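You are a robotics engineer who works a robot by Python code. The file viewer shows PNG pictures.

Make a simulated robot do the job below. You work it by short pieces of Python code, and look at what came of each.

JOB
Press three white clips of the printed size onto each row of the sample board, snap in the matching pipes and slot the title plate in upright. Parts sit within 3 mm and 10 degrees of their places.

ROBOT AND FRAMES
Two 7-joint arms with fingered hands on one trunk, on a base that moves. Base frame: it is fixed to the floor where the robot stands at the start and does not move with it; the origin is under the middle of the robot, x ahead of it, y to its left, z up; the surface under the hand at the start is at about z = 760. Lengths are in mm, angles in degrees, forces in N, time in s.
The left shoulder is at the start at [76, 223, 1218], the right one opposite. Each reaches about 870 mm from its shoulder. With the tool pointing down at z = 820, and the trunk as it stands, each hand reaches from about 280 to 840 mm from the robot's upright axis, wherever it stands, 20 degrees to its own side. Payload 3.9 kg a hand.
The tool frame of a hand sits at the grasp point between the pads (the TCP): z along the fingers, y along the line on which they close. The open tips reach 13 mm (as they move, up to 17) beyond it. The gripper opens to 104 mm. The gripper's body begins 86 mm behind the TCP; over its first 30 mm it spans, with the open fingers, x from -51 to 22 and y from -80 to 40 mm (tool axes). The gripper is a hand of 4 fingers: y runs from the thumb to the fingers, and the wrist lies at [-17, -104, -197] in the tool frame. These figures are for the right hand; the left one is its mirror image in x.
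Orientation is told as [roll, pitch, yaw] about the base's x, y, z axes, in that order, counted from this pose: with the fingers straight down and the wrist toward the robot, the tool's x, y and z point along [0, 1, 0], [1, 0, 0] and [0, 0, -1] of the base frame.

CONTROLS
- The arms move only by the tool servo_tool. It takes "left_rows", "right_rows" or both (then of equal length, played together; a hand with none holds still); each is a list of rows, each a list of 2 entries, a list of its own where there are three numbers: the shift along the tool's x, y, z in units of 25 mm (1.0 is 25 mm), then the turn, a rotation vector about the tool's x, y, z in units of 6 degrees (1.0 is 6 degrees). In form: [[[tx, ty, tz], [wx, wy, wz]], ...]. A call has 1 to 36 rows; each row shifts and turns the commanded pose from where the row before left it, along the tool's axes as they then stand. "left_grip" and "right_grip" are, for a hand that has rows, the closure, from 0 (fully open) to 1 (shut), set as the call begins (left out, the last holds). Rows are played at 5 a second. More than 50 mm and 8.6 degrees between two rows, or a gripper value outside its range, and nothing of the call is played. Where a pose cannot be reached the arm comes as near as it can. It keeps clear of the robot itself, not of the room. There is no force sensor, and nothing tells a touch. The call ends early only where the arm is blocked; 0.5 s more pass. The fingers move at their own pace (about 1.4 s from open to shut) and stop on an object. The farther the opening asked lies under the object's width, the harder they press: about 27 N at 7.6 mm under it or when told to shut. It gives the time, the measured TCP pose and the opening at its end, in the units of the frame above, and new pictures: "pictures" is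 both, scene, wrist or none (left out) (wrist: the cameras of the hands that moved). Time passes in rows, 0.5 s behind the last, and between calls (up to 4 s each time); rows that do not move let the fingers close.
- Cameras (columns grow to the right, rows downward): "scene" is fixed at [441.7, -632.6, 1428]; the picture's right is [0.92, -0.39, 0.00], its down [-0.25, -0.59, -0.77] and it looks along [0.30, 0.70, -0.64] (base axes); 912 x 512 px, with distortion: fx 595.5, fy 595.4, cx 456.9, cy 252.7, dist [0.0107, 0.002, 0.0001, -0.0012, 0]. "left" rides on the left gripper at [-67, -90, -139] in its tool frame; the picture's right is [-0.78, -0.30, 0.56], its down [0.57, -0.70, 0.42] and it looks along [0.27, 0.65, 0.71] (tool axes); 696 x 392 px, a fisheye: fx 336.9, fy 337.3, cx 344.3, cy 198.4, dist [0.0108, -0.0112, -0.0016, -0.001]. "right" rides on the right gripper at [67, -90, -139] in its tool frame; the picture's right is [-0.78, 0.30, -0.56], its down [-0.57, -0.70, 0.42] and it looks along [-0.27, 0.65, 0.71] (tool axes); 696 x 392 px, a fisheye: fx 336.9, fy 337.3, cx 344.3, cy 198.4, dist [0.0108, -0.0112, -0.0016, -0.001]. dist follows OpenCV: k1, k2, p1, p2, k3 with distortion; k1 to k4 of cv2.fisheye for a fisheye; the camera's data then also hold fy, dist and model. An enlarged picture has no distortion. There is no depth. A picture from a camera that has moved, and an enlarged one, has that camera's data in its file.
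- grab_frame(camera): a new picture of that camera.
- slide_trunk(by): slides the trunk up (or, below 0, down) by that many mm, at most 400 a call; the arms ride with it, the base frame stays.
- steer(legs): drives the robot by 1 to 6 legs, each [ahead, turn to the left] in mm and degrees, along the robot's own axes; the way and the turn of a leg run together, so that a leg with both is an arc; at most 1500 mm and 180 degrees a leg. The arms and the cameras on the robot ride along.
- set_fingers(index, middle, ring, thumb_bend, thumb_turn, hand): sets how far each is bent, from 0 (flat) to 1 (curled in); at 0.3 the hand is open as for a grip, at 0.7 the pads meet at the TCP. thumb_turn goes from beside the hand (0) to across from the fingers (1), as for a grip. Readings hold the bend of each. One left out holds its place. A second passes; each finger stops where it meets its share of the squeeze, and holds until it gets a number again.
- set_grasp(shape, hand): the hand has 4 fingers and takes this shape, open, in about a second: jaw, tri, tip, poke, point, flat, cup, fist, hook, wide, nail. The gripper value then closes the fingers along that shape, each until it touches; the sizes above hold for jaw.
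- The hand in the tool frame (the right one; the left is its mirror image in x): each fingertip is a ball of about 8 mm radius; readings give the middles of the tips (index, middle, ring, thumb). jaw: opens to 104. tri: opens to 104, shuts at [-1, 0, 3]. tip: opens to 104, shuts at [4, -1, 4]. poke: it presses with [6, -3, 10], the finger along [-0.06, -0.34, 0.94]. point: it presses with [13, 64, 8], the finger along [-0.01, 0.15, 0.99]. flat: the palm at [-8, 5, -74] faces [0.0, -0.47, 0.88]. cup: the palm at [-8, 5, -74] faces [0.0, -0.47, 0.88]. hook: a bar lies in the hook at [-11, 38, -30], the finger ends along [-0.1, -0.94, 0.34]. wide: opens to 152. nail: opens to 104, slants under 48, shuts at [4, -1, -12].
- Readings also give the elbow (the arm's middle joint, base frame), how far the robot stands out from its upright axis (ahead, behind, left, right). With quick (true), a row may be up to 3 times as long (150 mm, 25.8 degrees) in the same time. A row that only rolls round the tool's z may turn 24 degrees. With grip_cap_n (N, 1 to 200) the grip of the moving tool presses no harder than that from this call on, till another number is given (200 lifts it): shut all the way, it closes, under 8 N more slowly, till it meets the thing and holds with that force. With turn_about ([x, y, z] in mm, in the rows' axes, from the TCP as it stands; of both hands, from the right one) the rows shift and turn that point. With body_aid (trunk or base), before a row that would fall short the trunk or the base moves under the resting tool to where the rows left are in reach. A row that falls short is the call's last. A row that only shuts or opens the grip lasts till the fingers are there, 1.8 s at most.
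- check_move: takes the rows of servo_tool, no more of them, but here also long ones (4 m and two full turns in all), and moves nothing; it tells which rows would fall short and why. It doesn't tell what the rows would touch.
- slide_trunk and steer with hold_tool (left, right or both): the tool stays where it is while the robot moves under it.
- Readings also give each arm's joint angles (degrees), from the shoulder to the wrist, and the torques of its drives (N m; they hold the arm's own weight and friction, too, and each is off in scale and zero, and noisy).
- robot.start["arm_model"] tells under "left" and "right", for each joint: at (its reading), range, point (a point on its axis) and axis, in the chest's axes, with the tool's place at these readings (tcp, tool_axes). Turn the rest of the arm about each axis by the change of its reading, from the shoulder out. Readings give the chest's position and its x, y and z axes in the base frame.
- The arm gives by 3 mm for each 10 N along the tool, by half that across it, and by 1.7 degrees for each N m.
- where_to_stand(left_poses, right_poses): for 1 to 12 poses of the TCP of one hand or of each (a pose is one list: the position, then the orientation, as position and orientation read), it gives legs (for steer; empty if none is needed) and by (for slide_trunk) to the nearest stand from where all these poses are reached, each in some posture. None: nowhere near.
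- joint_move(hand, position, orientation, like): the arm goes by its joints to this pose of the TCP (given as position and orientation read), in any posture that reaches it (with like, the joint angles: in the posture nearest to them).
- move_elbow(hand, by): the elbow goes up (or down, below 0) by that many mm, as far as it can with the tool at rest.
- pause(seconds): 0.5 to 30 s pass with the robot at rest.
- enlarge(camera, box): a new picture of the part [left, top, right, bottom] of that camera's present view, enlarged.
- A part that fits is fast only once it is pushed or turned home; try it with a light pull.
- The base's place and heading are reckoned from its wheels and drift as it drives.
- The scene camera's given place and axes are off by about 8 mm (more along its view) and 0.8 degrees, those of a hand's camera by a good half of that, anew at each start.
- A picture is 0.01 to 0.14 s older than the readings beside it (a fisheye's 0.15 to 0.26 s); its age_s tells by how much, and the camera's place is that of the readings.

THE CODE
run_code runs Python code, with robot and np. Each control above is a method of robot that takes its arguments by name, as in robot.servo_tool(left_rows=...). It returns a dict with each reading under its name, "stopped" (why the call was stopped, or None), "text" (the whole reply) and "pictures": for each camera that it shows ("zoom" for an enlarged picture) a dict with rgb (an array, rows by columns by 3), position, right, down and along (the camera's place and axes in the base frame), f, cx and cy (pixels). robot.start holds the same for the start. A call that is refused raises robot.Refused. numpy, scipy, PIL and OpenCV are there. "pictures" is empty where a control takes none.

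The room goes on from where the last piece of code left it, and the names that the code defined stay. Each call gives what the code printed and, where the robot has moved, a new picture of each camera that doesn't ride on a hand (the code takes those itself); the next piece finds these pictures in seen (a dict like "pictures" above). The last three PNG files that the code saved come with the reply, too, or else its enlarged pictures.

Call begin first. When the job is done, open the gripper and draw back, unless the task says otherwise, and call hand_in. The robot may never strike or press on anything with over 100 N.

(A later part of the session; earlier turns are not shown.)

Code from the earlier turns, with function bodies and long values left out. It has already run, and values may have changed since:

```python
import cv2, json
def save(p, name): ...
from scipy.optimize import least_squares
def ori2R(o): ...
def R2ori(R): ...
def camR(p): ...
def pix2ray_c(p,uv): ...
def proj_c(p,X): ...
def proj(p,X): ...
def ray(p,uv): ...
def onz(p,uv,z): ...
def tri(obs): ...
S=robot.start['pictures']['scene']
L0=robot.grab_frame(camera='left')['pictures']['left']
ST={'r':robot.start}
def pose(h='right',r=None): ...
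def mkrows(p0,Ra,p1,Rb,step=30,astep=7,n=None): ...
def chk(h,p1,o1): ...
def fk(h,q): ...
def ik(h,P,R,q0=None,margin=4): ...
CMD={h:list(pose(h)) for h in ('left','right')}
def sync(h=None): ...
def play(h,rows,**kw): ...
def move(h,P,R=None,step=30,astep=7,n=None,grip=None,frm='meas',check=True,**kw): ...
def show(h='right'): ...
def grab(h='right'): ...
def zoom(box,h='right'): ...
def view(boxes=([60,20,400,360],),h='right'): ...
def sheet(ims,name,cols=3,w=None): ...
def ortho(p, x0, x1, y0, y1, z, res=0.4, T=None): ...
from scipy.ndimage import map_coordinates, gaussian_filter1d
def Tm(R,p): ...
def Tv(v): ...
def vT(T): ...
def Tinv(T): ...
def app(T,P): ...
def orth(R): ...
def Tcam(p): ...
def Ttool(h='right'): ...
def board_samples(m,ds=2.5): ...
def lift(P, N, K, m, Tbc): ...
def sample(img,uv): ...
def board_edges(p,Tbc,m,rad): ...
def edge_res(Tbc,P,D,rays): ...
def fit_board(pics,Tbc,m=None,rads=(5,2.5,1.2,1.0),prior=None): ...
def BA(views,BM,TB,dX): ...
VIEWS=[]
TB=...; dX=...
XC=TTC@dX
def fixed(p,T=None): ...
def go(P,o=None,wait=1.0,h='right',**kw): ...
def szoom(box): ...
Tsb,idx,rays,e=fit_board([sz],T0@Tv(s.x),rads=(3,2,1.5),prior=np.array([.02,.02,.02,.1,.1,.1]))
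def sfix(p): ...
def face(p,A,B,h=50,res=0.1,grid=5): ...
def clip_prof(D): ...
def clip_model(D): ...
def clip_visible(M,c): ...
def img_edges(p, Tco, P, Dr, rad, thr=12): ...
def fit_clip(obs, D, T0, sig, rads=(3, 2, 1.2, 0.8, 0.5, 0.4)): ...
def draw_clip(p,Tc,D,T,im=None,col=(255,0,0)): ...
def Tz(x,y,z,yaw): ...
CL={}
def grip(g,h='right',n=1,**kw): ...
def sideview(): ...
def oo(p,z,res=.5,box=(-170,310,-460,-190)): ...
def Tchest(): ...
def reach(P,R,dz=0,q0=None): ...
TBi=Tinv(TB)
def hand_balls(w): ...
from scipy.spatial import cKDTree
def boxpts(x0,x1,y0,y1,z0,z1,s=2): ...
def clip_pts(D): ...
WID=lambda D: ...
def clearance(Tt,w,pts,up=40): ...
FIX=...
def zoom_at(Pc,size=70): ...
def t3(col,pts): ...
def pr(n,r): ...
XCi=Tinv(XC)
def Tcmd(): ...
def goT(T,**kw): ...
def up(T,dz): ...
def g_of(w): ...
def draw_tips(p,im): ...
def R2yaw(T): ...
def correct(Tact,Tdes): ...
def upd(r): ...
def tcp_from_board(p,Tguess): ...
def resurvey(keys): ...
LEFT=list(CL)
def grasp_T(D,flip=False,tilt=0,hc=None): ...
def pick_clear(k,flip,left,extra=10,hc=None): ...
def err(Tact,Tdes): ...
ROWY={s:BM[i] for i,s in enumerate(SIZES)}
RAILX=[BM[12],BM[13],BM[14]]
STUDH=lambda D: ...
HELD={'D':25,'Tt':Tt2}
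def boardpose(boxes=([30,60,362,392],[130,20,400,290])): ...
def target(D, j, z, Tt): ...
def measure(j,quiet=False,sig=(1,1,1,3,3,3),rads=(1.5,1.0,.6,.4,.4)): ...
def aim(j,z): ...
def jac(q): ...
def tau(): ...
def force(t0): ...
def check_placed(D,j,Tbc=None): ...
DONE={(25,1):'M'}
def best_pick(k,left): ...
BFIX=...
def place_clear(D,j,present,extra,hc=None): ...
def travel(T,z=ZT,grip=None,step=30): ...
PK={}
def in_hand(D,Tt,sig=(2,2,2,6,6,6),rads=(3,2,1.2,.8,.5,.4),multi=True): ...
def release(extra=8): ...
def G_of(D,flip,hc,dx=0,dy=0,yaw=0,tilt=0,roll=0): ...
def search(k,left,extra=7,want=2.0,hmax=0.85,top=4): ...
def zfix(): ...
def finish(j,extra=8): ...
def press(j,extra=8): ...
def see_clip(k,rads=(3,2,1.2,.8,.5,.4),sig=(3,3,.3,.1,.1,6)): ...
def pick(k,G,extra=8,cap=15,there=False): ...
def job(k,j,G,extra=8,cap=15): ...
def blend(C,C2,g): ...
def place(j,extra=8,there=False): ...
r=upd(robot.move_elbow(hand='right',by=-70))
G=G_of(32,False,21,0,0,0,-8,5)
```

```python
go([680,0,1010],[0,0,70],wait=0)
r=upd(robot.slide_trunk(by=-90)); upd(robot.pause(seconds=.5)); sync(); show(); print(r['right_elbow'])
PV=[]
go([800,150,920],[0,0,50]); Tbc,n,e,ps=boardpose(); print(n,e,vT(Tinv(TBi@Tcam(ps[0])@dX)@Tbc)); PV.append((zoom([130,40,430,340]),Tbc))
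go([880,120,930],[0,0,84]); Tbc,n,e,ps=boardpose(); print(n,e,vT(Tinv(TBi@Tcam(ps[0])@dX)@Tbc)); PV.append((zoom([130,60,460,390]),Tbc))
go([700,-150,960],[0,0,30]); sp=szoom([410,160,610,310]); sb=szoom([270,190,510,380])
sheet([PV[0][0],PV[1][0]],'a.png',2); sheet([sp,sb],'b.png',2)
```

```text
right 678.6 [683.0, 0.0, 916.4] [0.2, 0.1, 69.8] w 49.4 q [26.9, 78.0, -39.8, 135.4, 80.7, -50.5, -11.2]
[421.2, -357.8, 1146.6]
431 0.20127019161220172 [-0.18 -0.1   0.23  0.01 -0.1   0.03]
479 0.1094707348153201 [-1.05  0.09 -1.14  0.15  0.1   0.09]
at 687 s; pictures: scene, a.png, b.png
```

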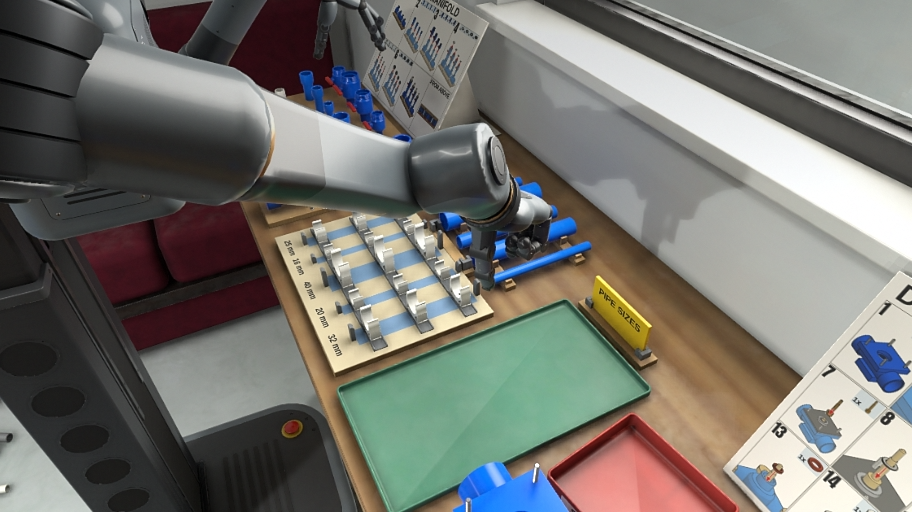

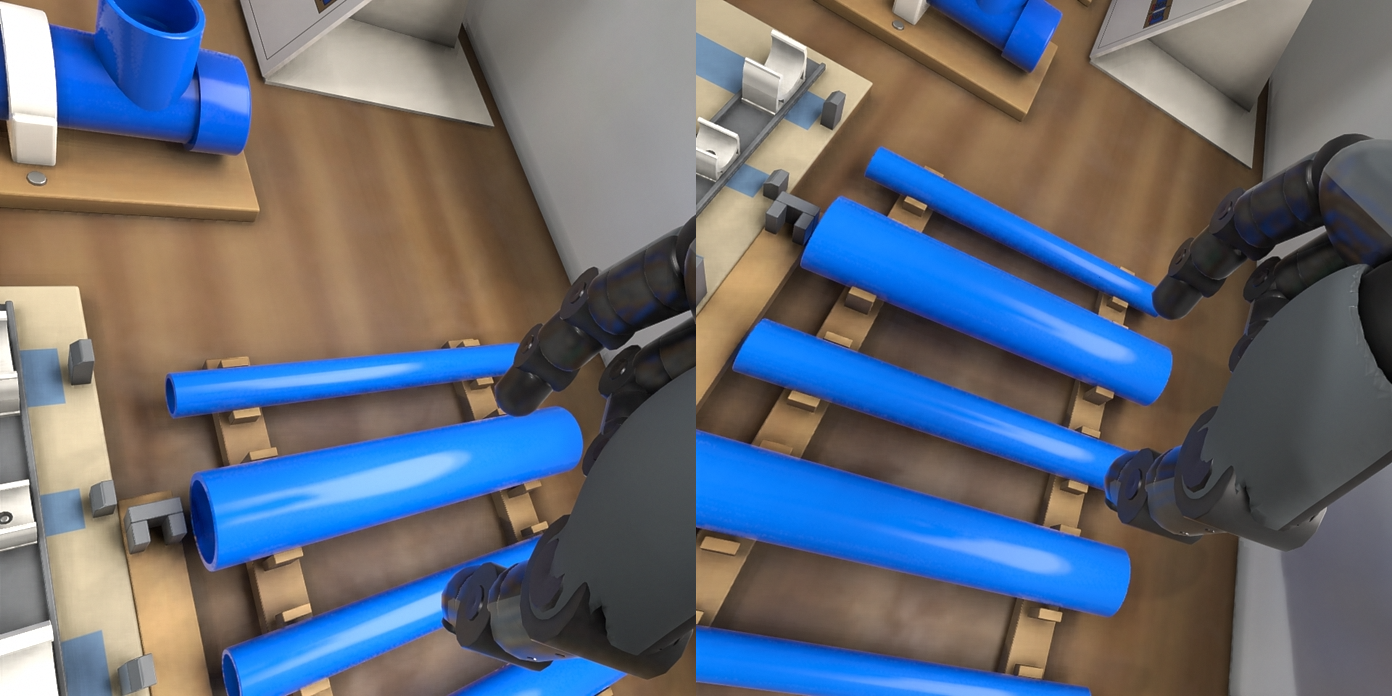

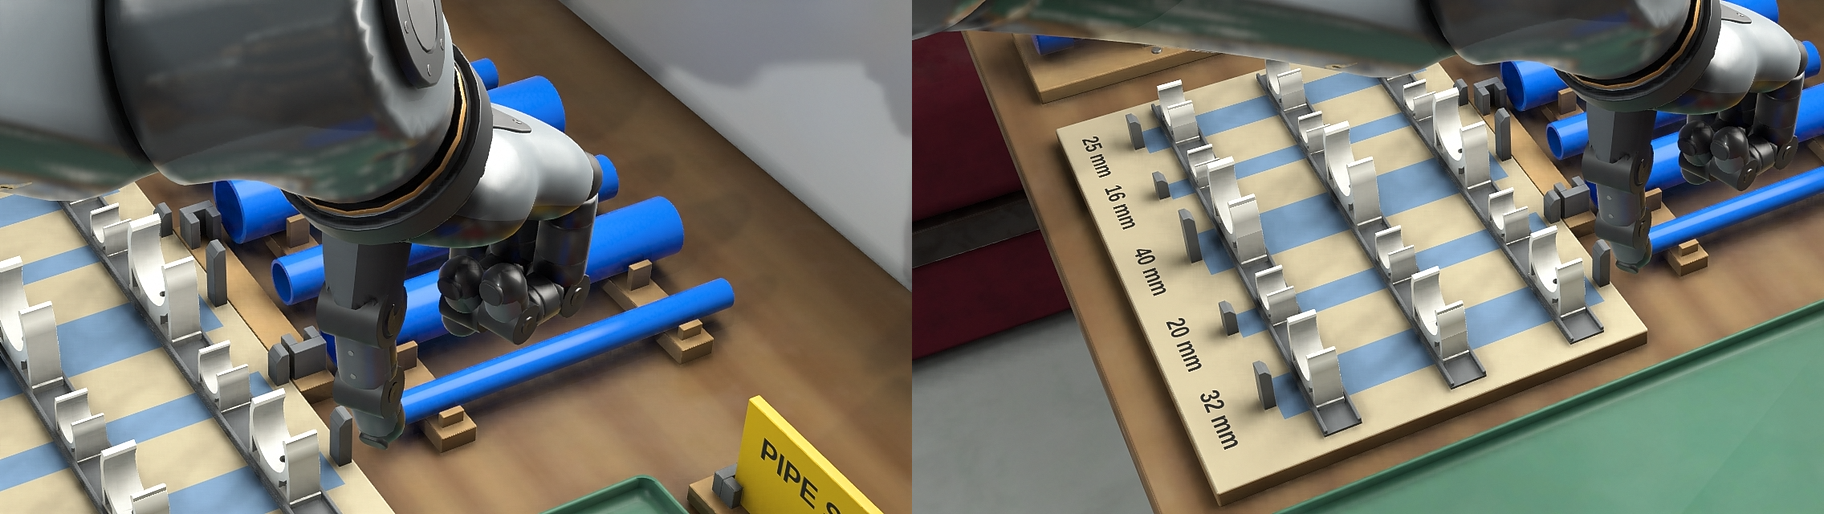

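```python
def pipe_samples(c,R,L,ds=2.0):
    # c: camera in the pipe frame (x along the pipe); returns unit-free params: end(-1,0,1), x fraction, angle
    out=[(0,f,s) for f in np.arange(-.485,.486,ds/200) for s in (-1,1)]
    a0=np.arctan2(c[2],c[1]); da=np.arccos(np.clip(R/np.hypot(c[1],c[2]),-1,1))
    for e in (-1,1):
        facing=c[0]*e>L/2
        rng=np.linspace(a0+da+.2,a0+2*np.pi-da-.2,24) if facing else np.linspace(a0-da+.2,a0+da-.2,24)
        out+=[(e,0,t) for t in rng]
    return np.array(out,float)
def pipe_pts(Sm,c,R,L):
    a0=np.arctan2(c[2],c[1]); da=np.arccos(np.clip(R/np.hypot(c[1],c[2]),-1,1)); side=Sm[:,0]==0
    t=np.where(side,a0+Sm[:,2]*da,Sm[:,2]); x=np.where(side,Sm[:,1]*L,Sm[:,0]*L/2)
    P=np.c_[x,R*np.cos(t),R*np.sin(t)]; Dr=np.where(side[:,None],[1.,0,0],np.c_[0*t,-np.sin(t),np.cos(t)])
    O=np.where(side[:,None],np.c_[0*t,np.cos(t),np.sin(t)],np.c_[Sm[:,0],0*t,0*t]); return P,Dr,O
def blueness(c): return (c[...,2]-c[...,0])/np.maximum(c.sum(-1),1)
def color_edges(p,Tco,P,Dr,O,rad,fn=blueness,tin=0.33,tout=0.27):
    if 'f32' not in p: p['f32']=p['rgb'].astype(np.float32)
    Pc=app(Tco,P); Dc=Dr@Tco[:3,:3].T; n=np.cross(Pc,Dc); n/=np.linalg.norm(n,axis=1)[:,None]; n*=np.sign((n*(O@Tco[:3,:3].T)).sum(1))[:,None]
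    good=Pc[:,2]>30
    if not good.any(): return good,Pc
    pxmm=p['f']/np.median(np.linalg.norm(Pc,axis=1)); st=0.4/pxmm; e=8; m=int(rad/st)+e+1; ts=np.arange(-m,m+1)*st
    Q=Pc[:,None]+ts[None,:,None]*n[:,None]; c=sample(p['f32'],proj_c(p,Q.reshape(-1,3)).reshape(len(P),len(ts),2)); b=fn(c)
    g=-gaussian_filter1d(b,2,axis=1,order=1); g[:,:e]=0; g[:,-e:]=0; g*=np.exp(-0.5*(ts/(rad*1.2))**2); j=np.clip(g.argmax(1),e,len(ts)-e-1); ii=np.arange(len(P))
    ok=good&(b[ii,j-e]>tin)&(b[ii,j+e]<tout)&(c[ii,j+e].sum(-1)>135)&(c[ii,j-e].sum(-1)>90)&(j>e)&(j<len(ts)-e-1)
    t=ts[j].copy()
    for i in np.where(ok)[0]:
        seg=c[i,j[i]-e:j[i]+e+1]; dv=seg[-2]-seg[1]; w=(seg-seg[1])@dv/max(dv@dv,1); cr=np.where((w[:-1]<.5)&(w[1:]>=.5))[0]
        if len(cr)==0: ok[i]=False; continue
        k=cr[np.argmin(abs(cr-e))]; t[i]=ts[j[i]-e+k]+st*(.5-w[k])/(w[k+1]-w[k])
    R=Pc+t[:,None]*n; return ok,R/np.linalg.norm(R,axis=1)[:,None]
def fit_pipe(obs,R,L,T0,sig=(4,4,4,3,3,.001,.001),rads=(5,3,1.5,1,.7)):
    x=np.zeros(7); sig=np.array(sig,float)
    un=lambda v:(T0@Tv([v[0],v[1],v[2],0,v[3],v[4]]),R+v[5],L+v[6])
    for rad in rads:
        T,R_,L_=un(x); dat=[]
        for p,Tc in obs:
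            Tco=Tinv(Tc)@T; c=Tinv(Tco)[:3,3]; Sm=pipe_samples(c,R_,L_); P,Dr,O=pipe_pts(Sm,c,R_,L_); ok,Ry=color_edges(p,Tco,P,Dr,O,rad)
            if ok.any(): dat.append((Tc,Sm[ok],Ry[ok]))
        def f(v):
            T,R_,L_=un(v); Ti=Tinv(T); rs=[]
            for Tc,Sm,Ry in dat:
                Toc=Ti@Tc; P,Dr,O=pipe_pts(Sm,Toc[:3,3],R_,L_); rs.append(edge_res(Toc,P,Dr,Ry)*np.linalg.norm(P-Toc[:3,3],axis=1)/1000)
            return np.concatenate(rs)
        fs=max(rad/4,0.15)
        def ff(v):
            r=f(v); return np.r_[np.sign(r)*np.sqrt(np.log1p((r/fs)**2))*0.5,v/sig]
        x=least_squares(ff,x).x
    r=f(x); e=np.concatenate([d_[1][:,0] for d_ in dat]); i=abs(r)<0.3
    return un(x)+([int((i&(e==k)).sum()) for k in (-1,0,1)],)
def draw_pipe(p,Tc,T,R,L,im=None):
    im=p['rgb'].copy() if im is None else im; Tco=Tinv(Tc)@T; c=Tinv(Tco)[:3,3]; P,_,_=pipe_pts(pipe_samples(c,R,L),c,R,L); Pc=app(Tco,P)
    for u,v in proj_c(p,Pc[Pc[:,2]>20]):
        if abs(u)<3000 and abs(v)<3000: cv2.circle(im,(int(u*8),int(v*8)),9,(255,0,0),-1,cv2.LINE_AA,3)
    return im
go([640,0,1000],[0,0,100]); sp=szoom([410,160,610,310])
Sb=fixed(S,Tsb)
for D_,uv in ((20,[432,209]),(40,[446,221]),(25,[461,242]),(32,[476,260]),(16,[491,281])): print(D_,onz(Sb,uv,D_/2+2))
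PP={}; obs=[(sp,Tsb)]+PV
for D_,uv in ((20,[432,209]),(40,[446,221]),(25,[461,242]),(32,[476,260]),(16,[491,281])):
    e0=onz(Sb,uv,D_/2+2)[0]; T,R_,L_,n=fit_pipe(obs,D_/2,200,Tz(e0[0]+100,e0[1],e0[2],0),sig=(5,5,5,3,3,2,5),rads=(7,5,3,1.5,1,.7)); PP[D_]=(T,R_,L_); print(D_,vT(T),round(2*R_,2),round(L_,1),n)
ims=[]
for p,Tc in obs:
    im=p['rgb'].copy()
    for D_ in PP: draw_pipe(p,Tc,*PP[D_],im)
    ims.append(im)
sheet(ims[:1],'a.png',1); sheet(ims[1:],'b.png',2)
```

```text
20 [[134.67  97.98  12.  ]]
40 [[135.49  39.28  22.  ]]
25 [[135.79 -19.15  14.5 ]]
32 [[133.83 -77.84  18.  ]]
16 [[ 134.82 -127.46   10.  ]]
20 [234.19 106.14   8.5    0.    -0.05  -0.04] 19.29 198.9 [57, 378, 27]
40 [234.35  47.13  18.81   0.     0.33   0.12] 39.19 199.1 [27, 301, 52]
25 [234.29 -13.95  10.79   0.    -0.03  -0.04] 24.23 199.0 [38, 365, 24]
32 [234.74 -69.5   15.44   0.     0.81   0.07] 31.15 198.3 [4, 257, 48]
16 [ 234.13 -122.46    6.39    0.     -0.01   -0.03] 15.39 199.1 [15, 253, 29]
at 691 s; pictures: scene, a.png, b.png
```

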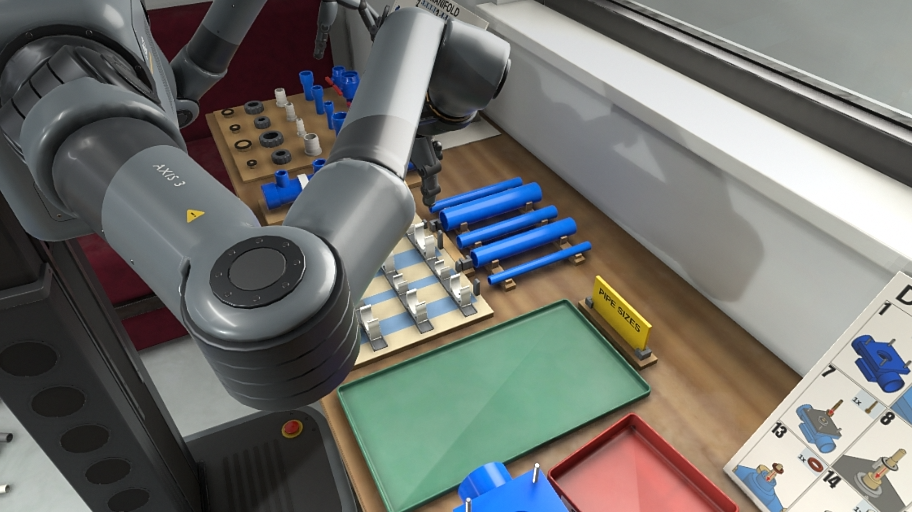

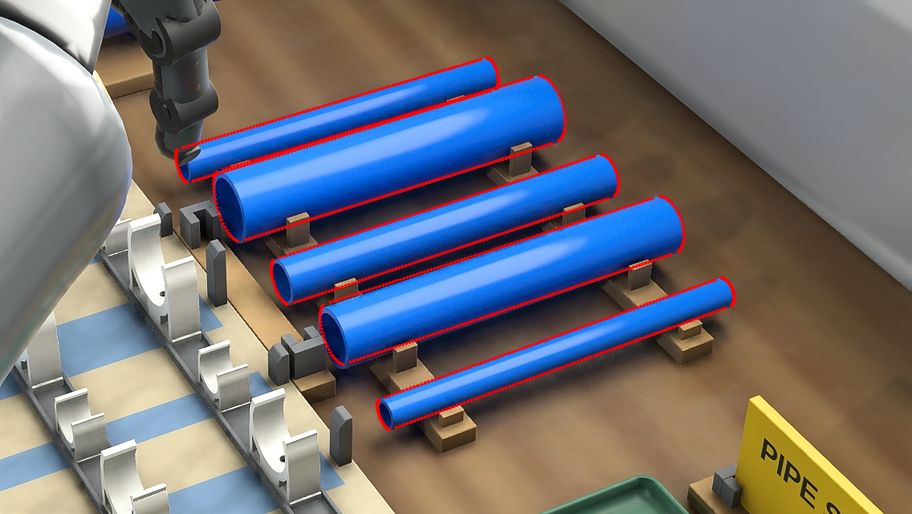

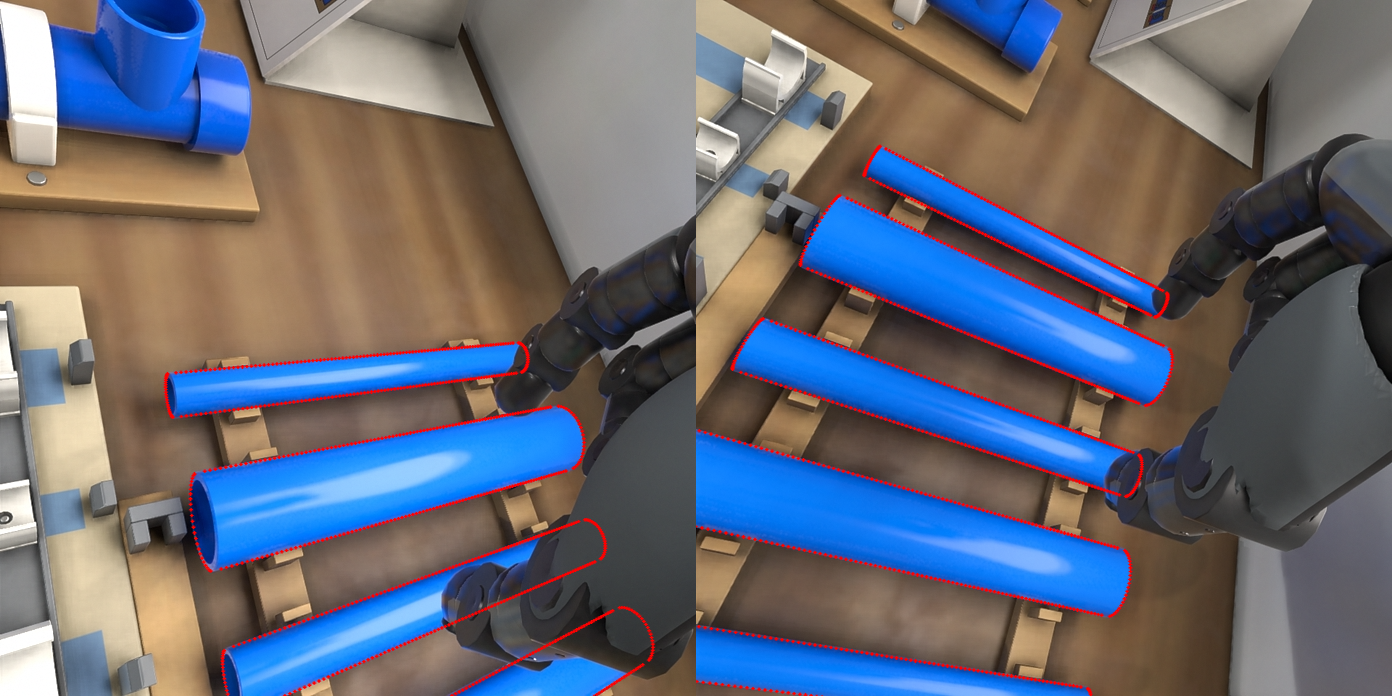

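```python
show('left')
go([690,445,975],[0,0,-90],h='left',grip=0.7); show('left'); print(ST['r']['left_elbow'])
go([760,20,930],[0,0,94.8])
r=upd(robot.set_grasp(shape='tri',hand='right'))
for g in (0.45,0.6,0.75,0.85):
    grip(g); upd(robot.pause(seconds=.5)); print(g,ST['r']['right_gripper_width'],ST['r']['right_fingertips'])
lf=grab('left'); save(lf,'a.png')
print(proj(lf,app(TB,[[-110,150,0],[110,150,0],[110,-160,0],[-110,-160,0]])))
```

```text
left 691.0 [671.7, 469.0, 1017.2] [0.0, 0.0, 1.2] w 103.6 q [0.5, 32.8, 13.0, 143.6, 35.2, -105.0, 19.7]
left 695.1 [690.1, 444.5, 974.9] [-0.1, 0.2, -89.7] w 31.9 q [12.1, 57.0, 5.5, 114.1, 99.6, -100.1, -56.2]
[375.2, 595.9, 1054.5]
0.45 56.5 [[10.1, 35.8, 4.0], [-10.6, 36.1, 4.1], [-30.0, -6.8, -54.2], [0.0, -36.8, 2.8]]
0.6 40.2 [[9.5, 28.9, 3.9], [-10.9, 28.5, 4.1], [-30.0, -6.8, -54.2], [-0.3, -29.7, 3.0]]
0.75 26.0 [[9.3, 20.3, 4.9], [-11.6, 20.5, 3.8], [-29.9, -6.6, -52.3], [0.4, -21.8, 2.1]]
0.85 16.3 [[7.4, 15.8, 4.5], [-11.0, 16.6, 4.3], [-30.0, -6.0, -54.1], [0.1, -15.9, 2.7]]
[[510.18 104.64]
 [380.33 212.29]
 [311.48 103.  ]
 [396.94  30.49]]
at 705 s; pictures: scene, a.png
```

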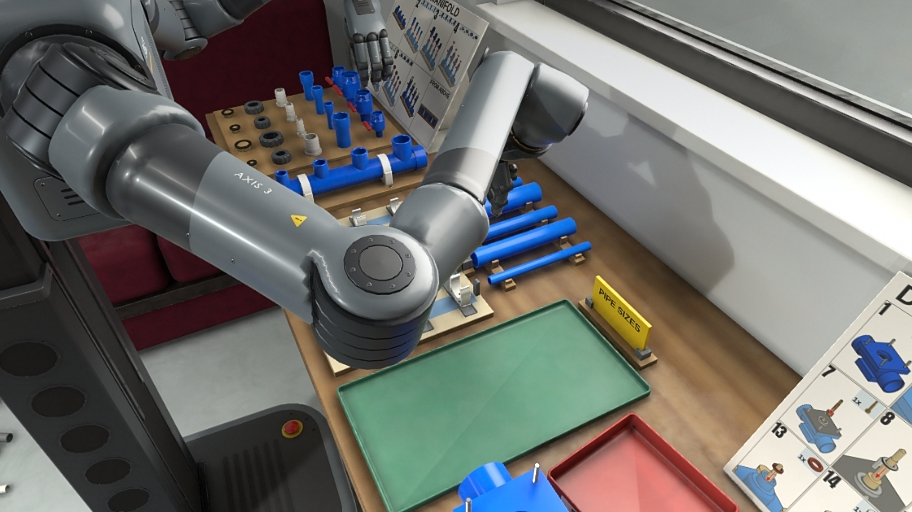

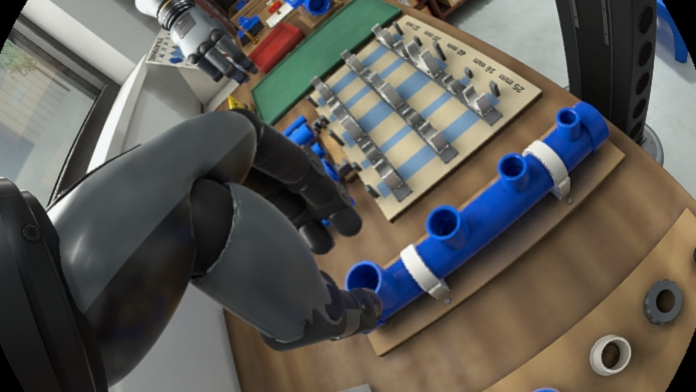

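```python
LB=[300,10,540,225]
lz=zoom(LB,'left'); Tlb,idx,rays,e=fit_board([lz],TBi@Tcam(lz),rads=(9,6,4,2,1.2),prior=np.array([.05,.05,.05,.3,.3,.3])); print(len(idx),e,vT(Tinv(TBi@Tcam(lz))@Tlb))
im=lz['rgb'].copy()
for D_,j_ in DONE: draw_clip(lz,Tlb,D_,Tz(RAILX[j_],ROWY[D_],2.3,0),im)
# near posts from the early views
ims=[im]
for v in (VIEWS[2],VIEWS[11]):
    p=v['z'][0]; o=ortho(fixed(p,v['Tbc']),-125,-85,-20,90,0,0.2).copy()
    cv2.line(o,(0,int((-85+101.6)/.2)),(o.shape[1],int((-85+101.6)/.2)),(255,0,0),1); ims.append(o)
sheet(ims,'a.png',2)
```

```text
647 0.10455624827562793 [-3.54  2.92  7.85  0.26  0.31  0.19]
at 705 s; pictures: a.png
```

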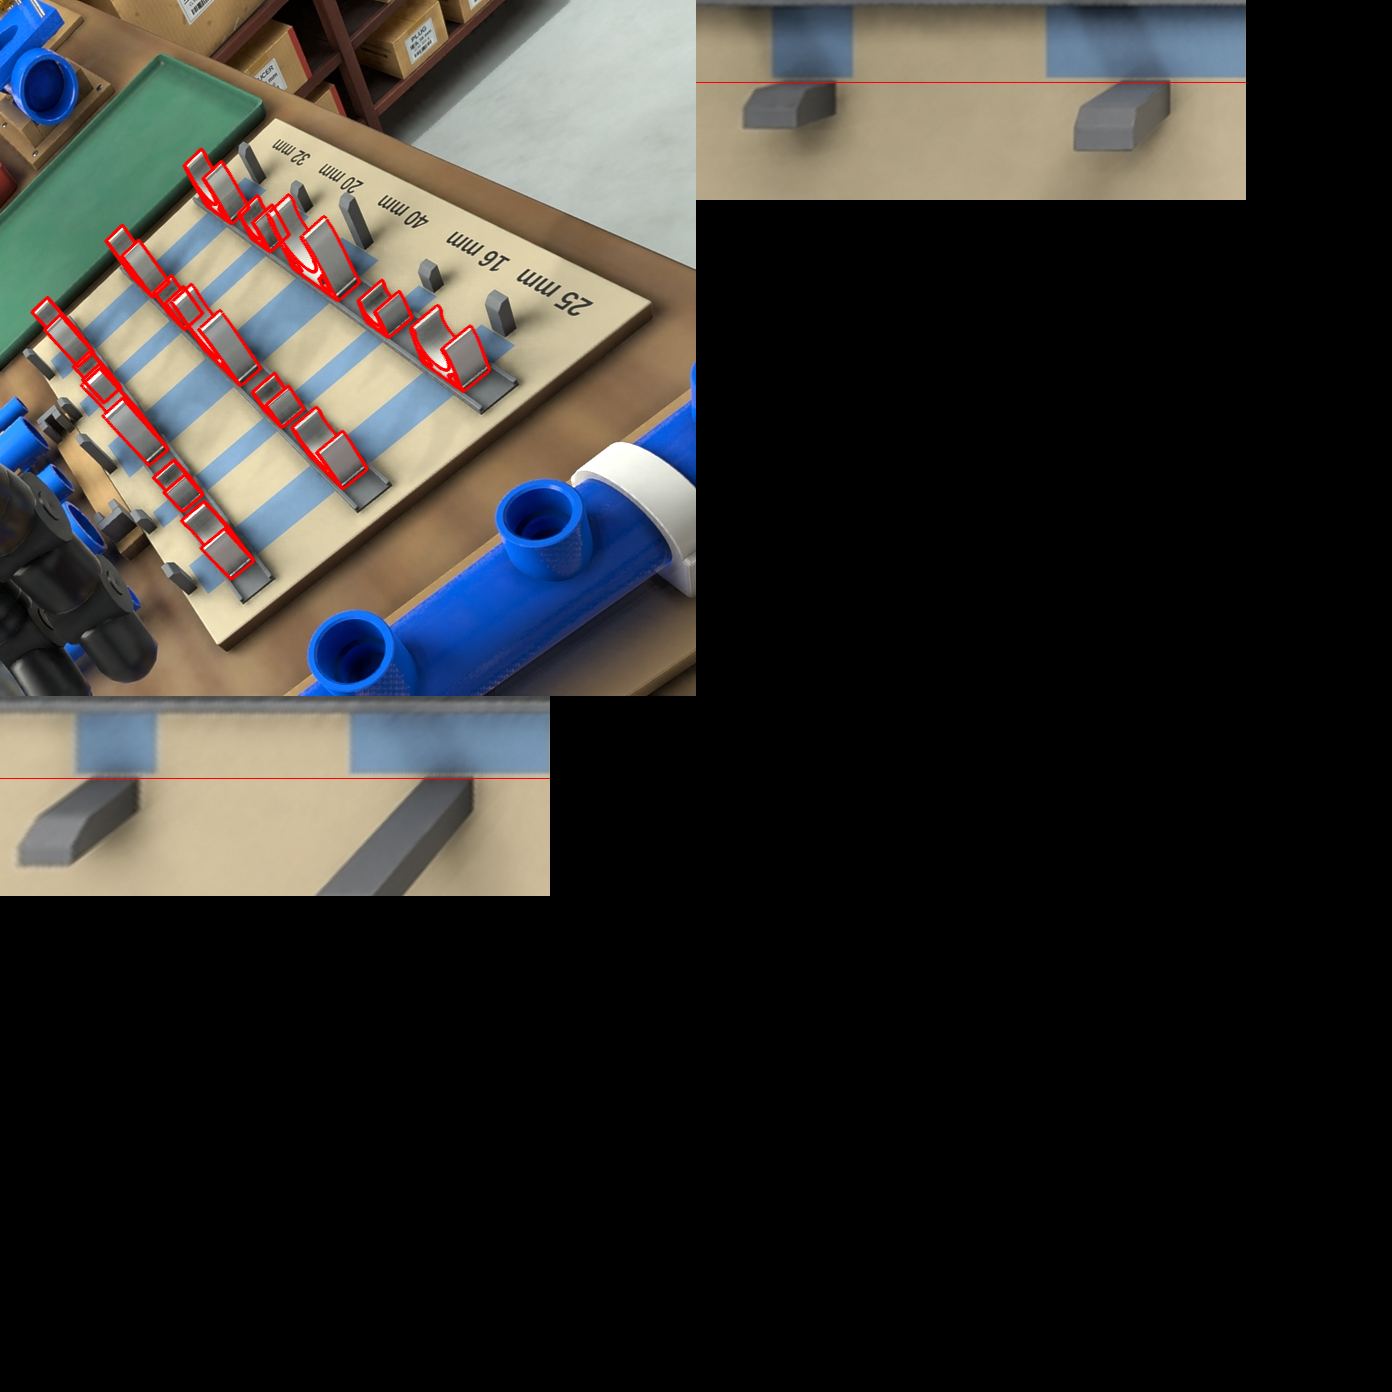

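```python
def tri_balls(w):
    d=(w-35.5)/2; xi=8.8+d*0.12
    ch=[[(0,-26.7-d,2.5,8),(0,-34-.78*d,-18,10),(0,-38-.25*d,-54,13),(0,-25,-90,16)],[(0,-32-d,7,4),(0,-32-d,6,4)]]
    for x0,x1 in ((xi,12),(-11,-11)):
        ch+=[[(x0,25.3+d,4,8),(x0+.5,33+.75*d,-11,9),(x1,37+.47*d,-37,10),(x1,33,-80,11)],[(x0,29.5+d,7,4),(x0,29.5+d,6,4)]]
    ch+=[[(-35,28,-85,10),(-34,24,-38,10),(-31,-4,-42,9),(-30,-7,-54,8)]]
    B=[]
    for c_ in ch:
        c_=np.array(c_,float)
        for a_,b_ in zip(c_[:-1],c_[1:]):
            n=max(2,int(np.linalg.norm(a_[:3]-b_[:3])/3)); B+=list(a_+(b_-a_)*np.linspace(0,1,n)[:,None])
    return np.array(B)
def cylpts(R,L=200):
    t,x=np.meshgrid(np.linspace(0,6.283,60),np.linspace(-L/2,L/2,100)); return np.c_[x.ravel(),R*np.cos(t).ravel(),R*np.sin(t).ravel()]
RT=np.array([[-1,0,0],[0,1,0],[0,0,-1.]])
def Gpipe(roll=0,x=-34): return Tv([x,0,0,roll,0,0])@Tm(RT,[0,0.4,3.2])
def clr(Tt,w,pts):
    B=tri_balls(w); kd=cKDTree(pts); Q=app(Tt,B[:,:3]); return round(float(min((kd.query(Q+[0,0,dz])[0]-B[:,3]).min() for dz in range(0,50,4))),1)
def Pseat(D): return Tz(0.1,ROWY[D]-.1,2.1+26.5*D/32,0)
CLPTS=np.vstack([BFIX]+[app(Tz(RAILX[jj],ROWY[DD],2,0),clip_pts(DD)) for DD,jj in DONE])
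order=[16,20,25,32,40]
for i,D_ in enumerate(order):
    rack=[app(PP[E][0],cylpts(E/2)) for E in order[i+1:]] or [np.array([[999.,0,0]])]
    brd=np.vstack([CLPTS]+[app(Pseat(E),cylpts(E/2)) for E in order[:i]])
    print(D_,'rack',[(r_,clr(PP[D_][0]@Gpipe(r_),D_+8,np.vstack(rack))) for r_ in (-15,-8,0,8,15)],'board',[(r_,clr(Pseat(D_)@Gpipe(r_),D_+8,brd)) for r_ in (-8,0,8)])
```

```text
16 rack [(-15, -8.1), (-8, -4.3), (0, -0.8), (8, 2.4), (15, 5.7)] board [(-8, 9.1), (0, 10.1), (8, 10.1)]
20 rack [(-15, 7.3), (-8, 4.8), (0, 0.4), (8, -3.7), (15, -7.9)] board [(-8, 7.4), (0, 9.9), (8, 9.9)]
25 rack [(-15, -7.1), (-8, -3.2), (0, 0.2), (8, -2.7), (15, -6.2)] board [(-8, 9.3), (0, 9.6), (8, 9.6)]
32 rack [(-15, 43.7), (-8, 49.0), (0, 53.2), (8, 56.3), (15, 59.6)] board [(-8, 8.9), (0, 9.3), (8, 9.3)]
40 rack [(-15, 760.6), (-8, 760.4), (0, 760.1), (8, 759.8), (15, 759.5)] board [(-8, 8.5), (0, 8.9), (8, 8.9)]
at 705 s; pictures: none, as the robot has not moved
```

```python
RB=0.35
def pipe_zooms(Tcp,h='right'):
    # two pictures: near end and the rest
    out=[]
    for x,s in ((-75,170),(10,260)):
        out.append(zoom_at(app(Tcp,[x,0,0]),s))
    return out
def see_pipe(D):
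    Tbc,nb,e,ps=boardpose(([0,30,300,330],)); T0=PP[D][0]; zs=pipe_zooms(Tinv(Tbc)@T0)
    T,R_,L_,n=fit_pipe([(z,Tbc) for z in zs],D/2-RB,199.2,T0,sig=(4,4,.1,.05,2,.001,.001),rads=(4,2,1,.7))
    print('pipe',D,'seen',vT(Tinv(T0)@T),n,'board',nb,round(e,2),(TB@Tbc@XCi)[:3,3]-pose()[0])
    return T,TB@Tbc@XCi,[draw_tips(z,draw_pipe(z,Tbc,T,R_,L_)) for z in zs],n
def pipe_around(D,roll,extra=8):
    G=Gpipe(roll); Tg=TB@PP[D][0]@G; hv=62-PP[D][0][2,3]-3
    travel(Tg,z=890,grip=g_of(D+extra)); goT(up(Tg,hv),step=15,wait=.8)
    T,Tact,ims,n=see_pipe(D); PK['ims']=ims
    if n[1]<80 or n[0]<8: raise RuntimeError('pipe not seen')
    Tg=TB@T@G
    goT(correct(Tact,up(Tg,D/2+10)),step=8,wait=.6); T,Tact,ims,n=see_pipe(D); Tg=TB@T@G; print(err(Tact,up(Tg,D/2+10)))
    goT(correct(Tact,Tg),step=5,wait=.6); T,Tact,ims,n=see_pipe(D); Tg=TB@T@G; e=err(Tact,Tg); print(e); PK['ims']=ims
    if np.linalg.norm(e[1:3])>1.5: goT(correct(Tact,Tg),step=5,wait=.6); T,Tact,ims,n=see_pipe(D); print(err(Tact,TB@T@G))
    HELD.clear(); HELD.update(D=D,Tt=Tinv(Tact)@TB@T)
try: pipe_around(16,12)
finally: sheet(PK['ims'],'a.png',2); show()
```

```text
pipe 16 seen [ 0.83 -0.07  0.13 -0.   -0.04 -0.07] [40, 150, 13] board 343 0.34 [ 0.17  1.08 -0.29]
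pipe 16 seen [ 0.58 -0.17  0.   -0.   -0.   -0.08] [22, 91, 21] board 293 0.34 [-0.65 -0.58 -0.41]
[ 0.96 -0.46  0.09 -0.03  0.03 -0.05]
pipe 16 seen [ 0.49 -0.15  0.02 -0.   -0.01 -0.07] [21, 76, 19] board 264 0.32 [ 0.6  -0.23  0.16]
[ 0.13  1.2   0.04 -0.18  0.07  0.01]
right 713.1 [824.2, 17.2, 781.8] [-0.1, -12.3, 94.8] w 26.5 q [41.0, 38.9, -41.8, 70.5, 103.5, -68.8, -77.9]
at 713 s; pictures: scene, a.png
```

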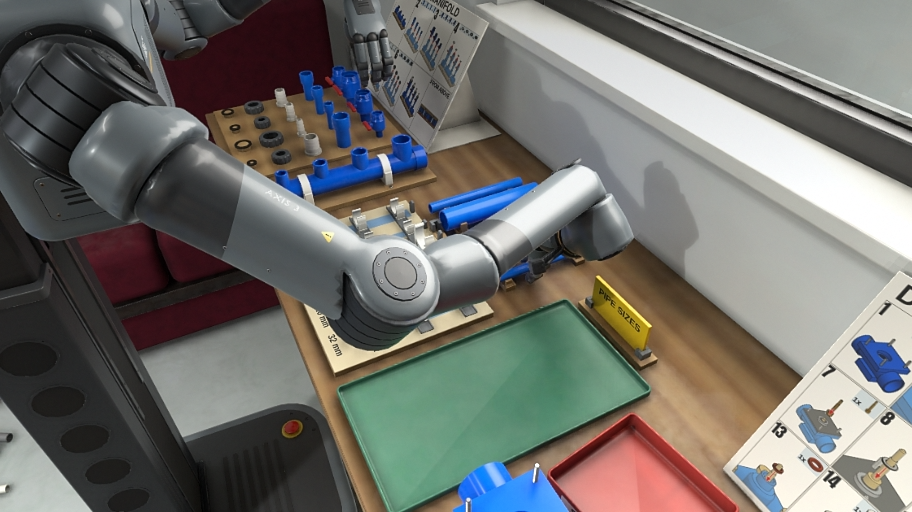

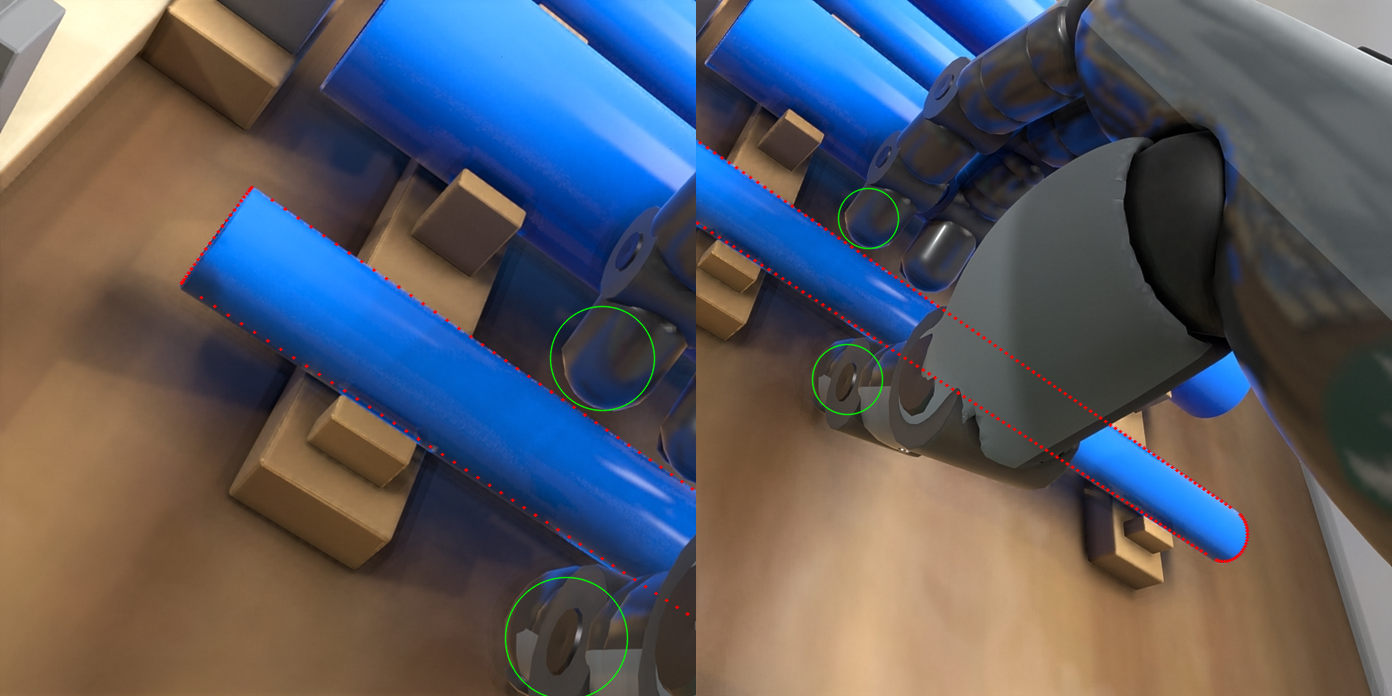

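```python
def pipe_in_hand(sig=(2,2,2,3,3),rads=(5,3,1.5,1,.7)):
    D=HELD['D']; zs=pipe_zooms(XCi@HELD['Tt'])
    T,R_,L_,n=fit_pipe([(z,XC) for z in zs],D/2-.15,199.6,HELD['Tt'],sig=tuple(sig)+(.3,.5),rads=rads)
    print('in hand',vT(Tinv(HELD['Tt'])@T),round(2*R_,2),n,'w',ST['r']['right_gripper_width']); HELD['Tt']=T
    return [draw_tips(z,draw_pipe(z,XC,T,R_,L_)) for z in zs]
def noroll(T):
    # same axis, turned about it so that its z is as upright as can be
    x=T[:3,0]; y=np.cross([0,0,1.],x); y/=np.linalg.norm(y); return Tm(np.array([x,y,np.cross(x,y)]).T,T[:3,3])
def pipe_aim(z,roll=0):
    # tool pose that puts the held pipe over its seat, z above it
    Tt=HELD['Tt']; x=Tt[:3,0]; y=np.cross([0,0,-1.],x); y/=np.linalg.norm(y); Tn=Tm(np.array([x,y,np.cross(x,y)]).T,Tt[:3,3])
    return TB@up(Pseat(HELD['D']),z)@Tv([0,0,0,roll,0,0])@Tinv(Tn)
def pipe_lift(cap=20):
    grip(1.0,grip_cap_n=cap); upd(robot.pause(seconds=.5))
    goT(up(Tcmd(),25),step=5,wait=0); goT(up(Tcmd(),60),step=12,wait=.6)
    PK['ims']=pipe_in_hand(); print(ST['r']['right_fingertips'],vT(HELD['Tt']))
pipe_lift(); sheet(PK['ims'],'a.png',2); show()
```

```text
in hand [ 0.37 -0.94 -1.26 -0.    0.1  -1.75] 15.83 [14, 28, 19] w 10.8
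[[7.9, 10.8, 3.2], [-11.4, 11.0, 4.5], [-29.6, -5.8, -64.6], [0.0, -15.6, 2.4]] [-34.59  -0.43   4.49  -2.76 178.96  19.08]
right 718.3 [823.2, 17.9, 867.3] [0.1, -12.2, 94.8] w 10.8 q [42.9, 46.5, -39.4, 83.1, 105.9, -71.3, -67.4]
at 718 s; pictures: scene, a.png
```

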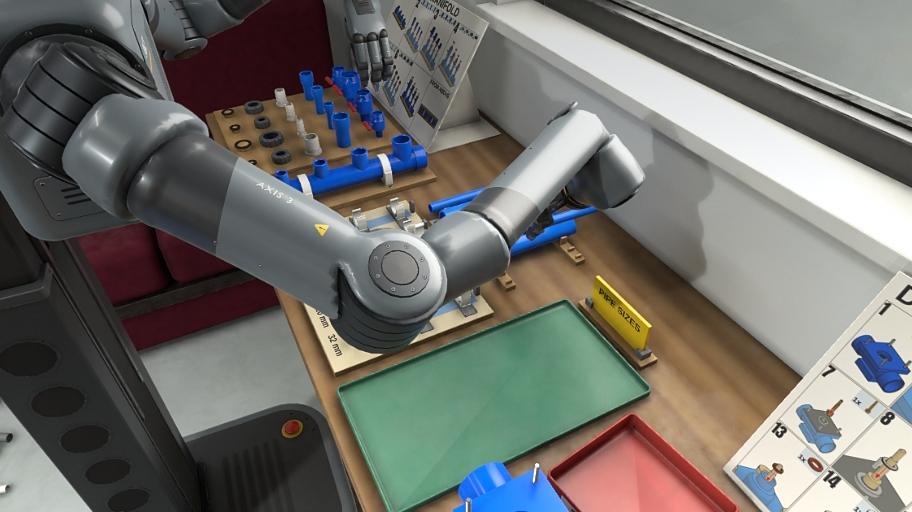

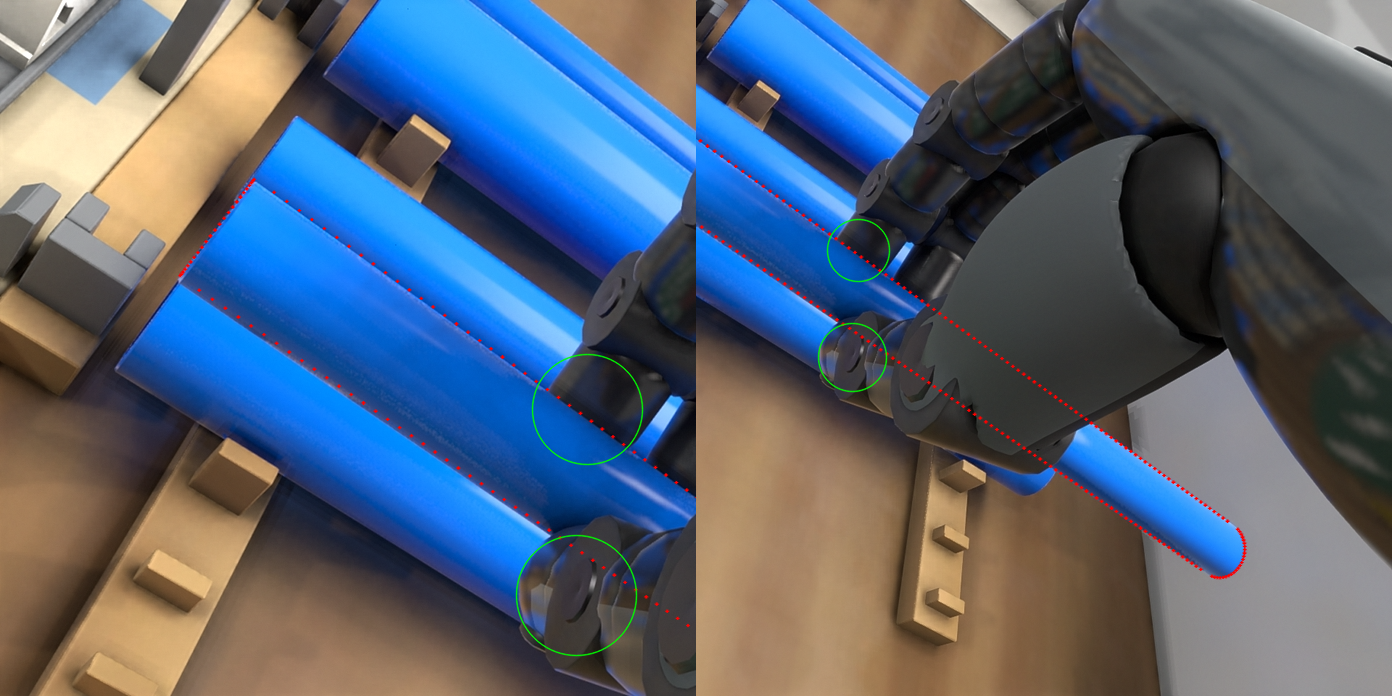

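```python
LST={'Tlb':Tlb,'dl':Tinv(TBi@Tcam(lz))@Tlb}
def leftpose():
    lz=zoom(LB,'left'); T,idx,rays,e=fit_board([lz],LST['Tlb'],rads=(2.5,1.5,1.0),prior=np.array([.4,.4,.4,4,4,4])); LST['Tlb']=T; LST['n']=len(idx); return T,lz
def lzoom_at(Pb,size):
    u,v=proj_c(L0,app(Tinv(LST['Tlb']),Pb))[0]; u=np.clip(u,size/2,696-size/2); v=np.clip(v,size/2,392-size/2)
    return zoom([u-size/2,v-size/2,u+size/2,v+size/2],'left')
def pipe_vs_seat(T,D):
    S_=Pseat(D)[:3,3]; return np.array([app(T,[x,0,0])-S_-[x,0,0] for x in (-75,0,75)])
def mpipe(rads=(4,2,1,.7),held=True,T0=None):
    D=HELD['D']; Tbc,nb,e,ps=boardpose(); Tlb,lz=leftpose()
    if T0 is None: T0=Tbc@XCi@HELD['Tt']
    zs=pipe_zooms(Tinv(Tbc)@T0); zl=lzoom_at(T0[:3,3],170)
    obs=[(z,Tbc) for z in zs]+[(zl,Tlb)]
    T,R_,L_,n=fit_pipe(obs,D/2-.2,199.5,T0,sig=(2,2,2,2,2,.2,.3),rads=rads)
    sl=vT(Tinv(T0)@T); Tact=TB@Tbc@XCi
    if held: HELD['Tt']=Tinv(Tbc@XCi)@T
    d=pipe_vs_seat(T,D); HELD.update(Tact=Tact,d=d,T=T,ims=[draw_pipe(z,Tc,T,R_,L_) for z,Tc in obs])
    print('x',round(d[1,0],2),'y',d[:,1],'z',d[:,2],'| slip',sl[[0,1,2,4,5]],n,'b',nb,LST['n'],'| tool-cmd',Tact[:3,3]-CMD['right'][0]); return d
def lip(D): return .55*D
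A=pipe_aim(0); travel(A,z=875); goT(pipe_aim(lip(16)+14),step=12,wait=.8); mpipe(); show()
sheet(HELD['ims'],'a.png',3,650)
```

```text
x -0.41 y [-3.49 -2.72 -1.96] z [25.14 23.76 22.37] | slip [-0.06 -1.66  0.97  0.92  0.68] [44, 229, 42] b 293 444 | tool-cmd [-0.24 -1.41 -0.32]
right 724.0 [573.4, 185.4, 816.0] [0.1, -0.1, 96.6] w 10.7 q [33.0, 43.0, -67.6, 127.7, 54.9, -57.8, -14.9]
at 724 s; pictures: scene, a.png
```

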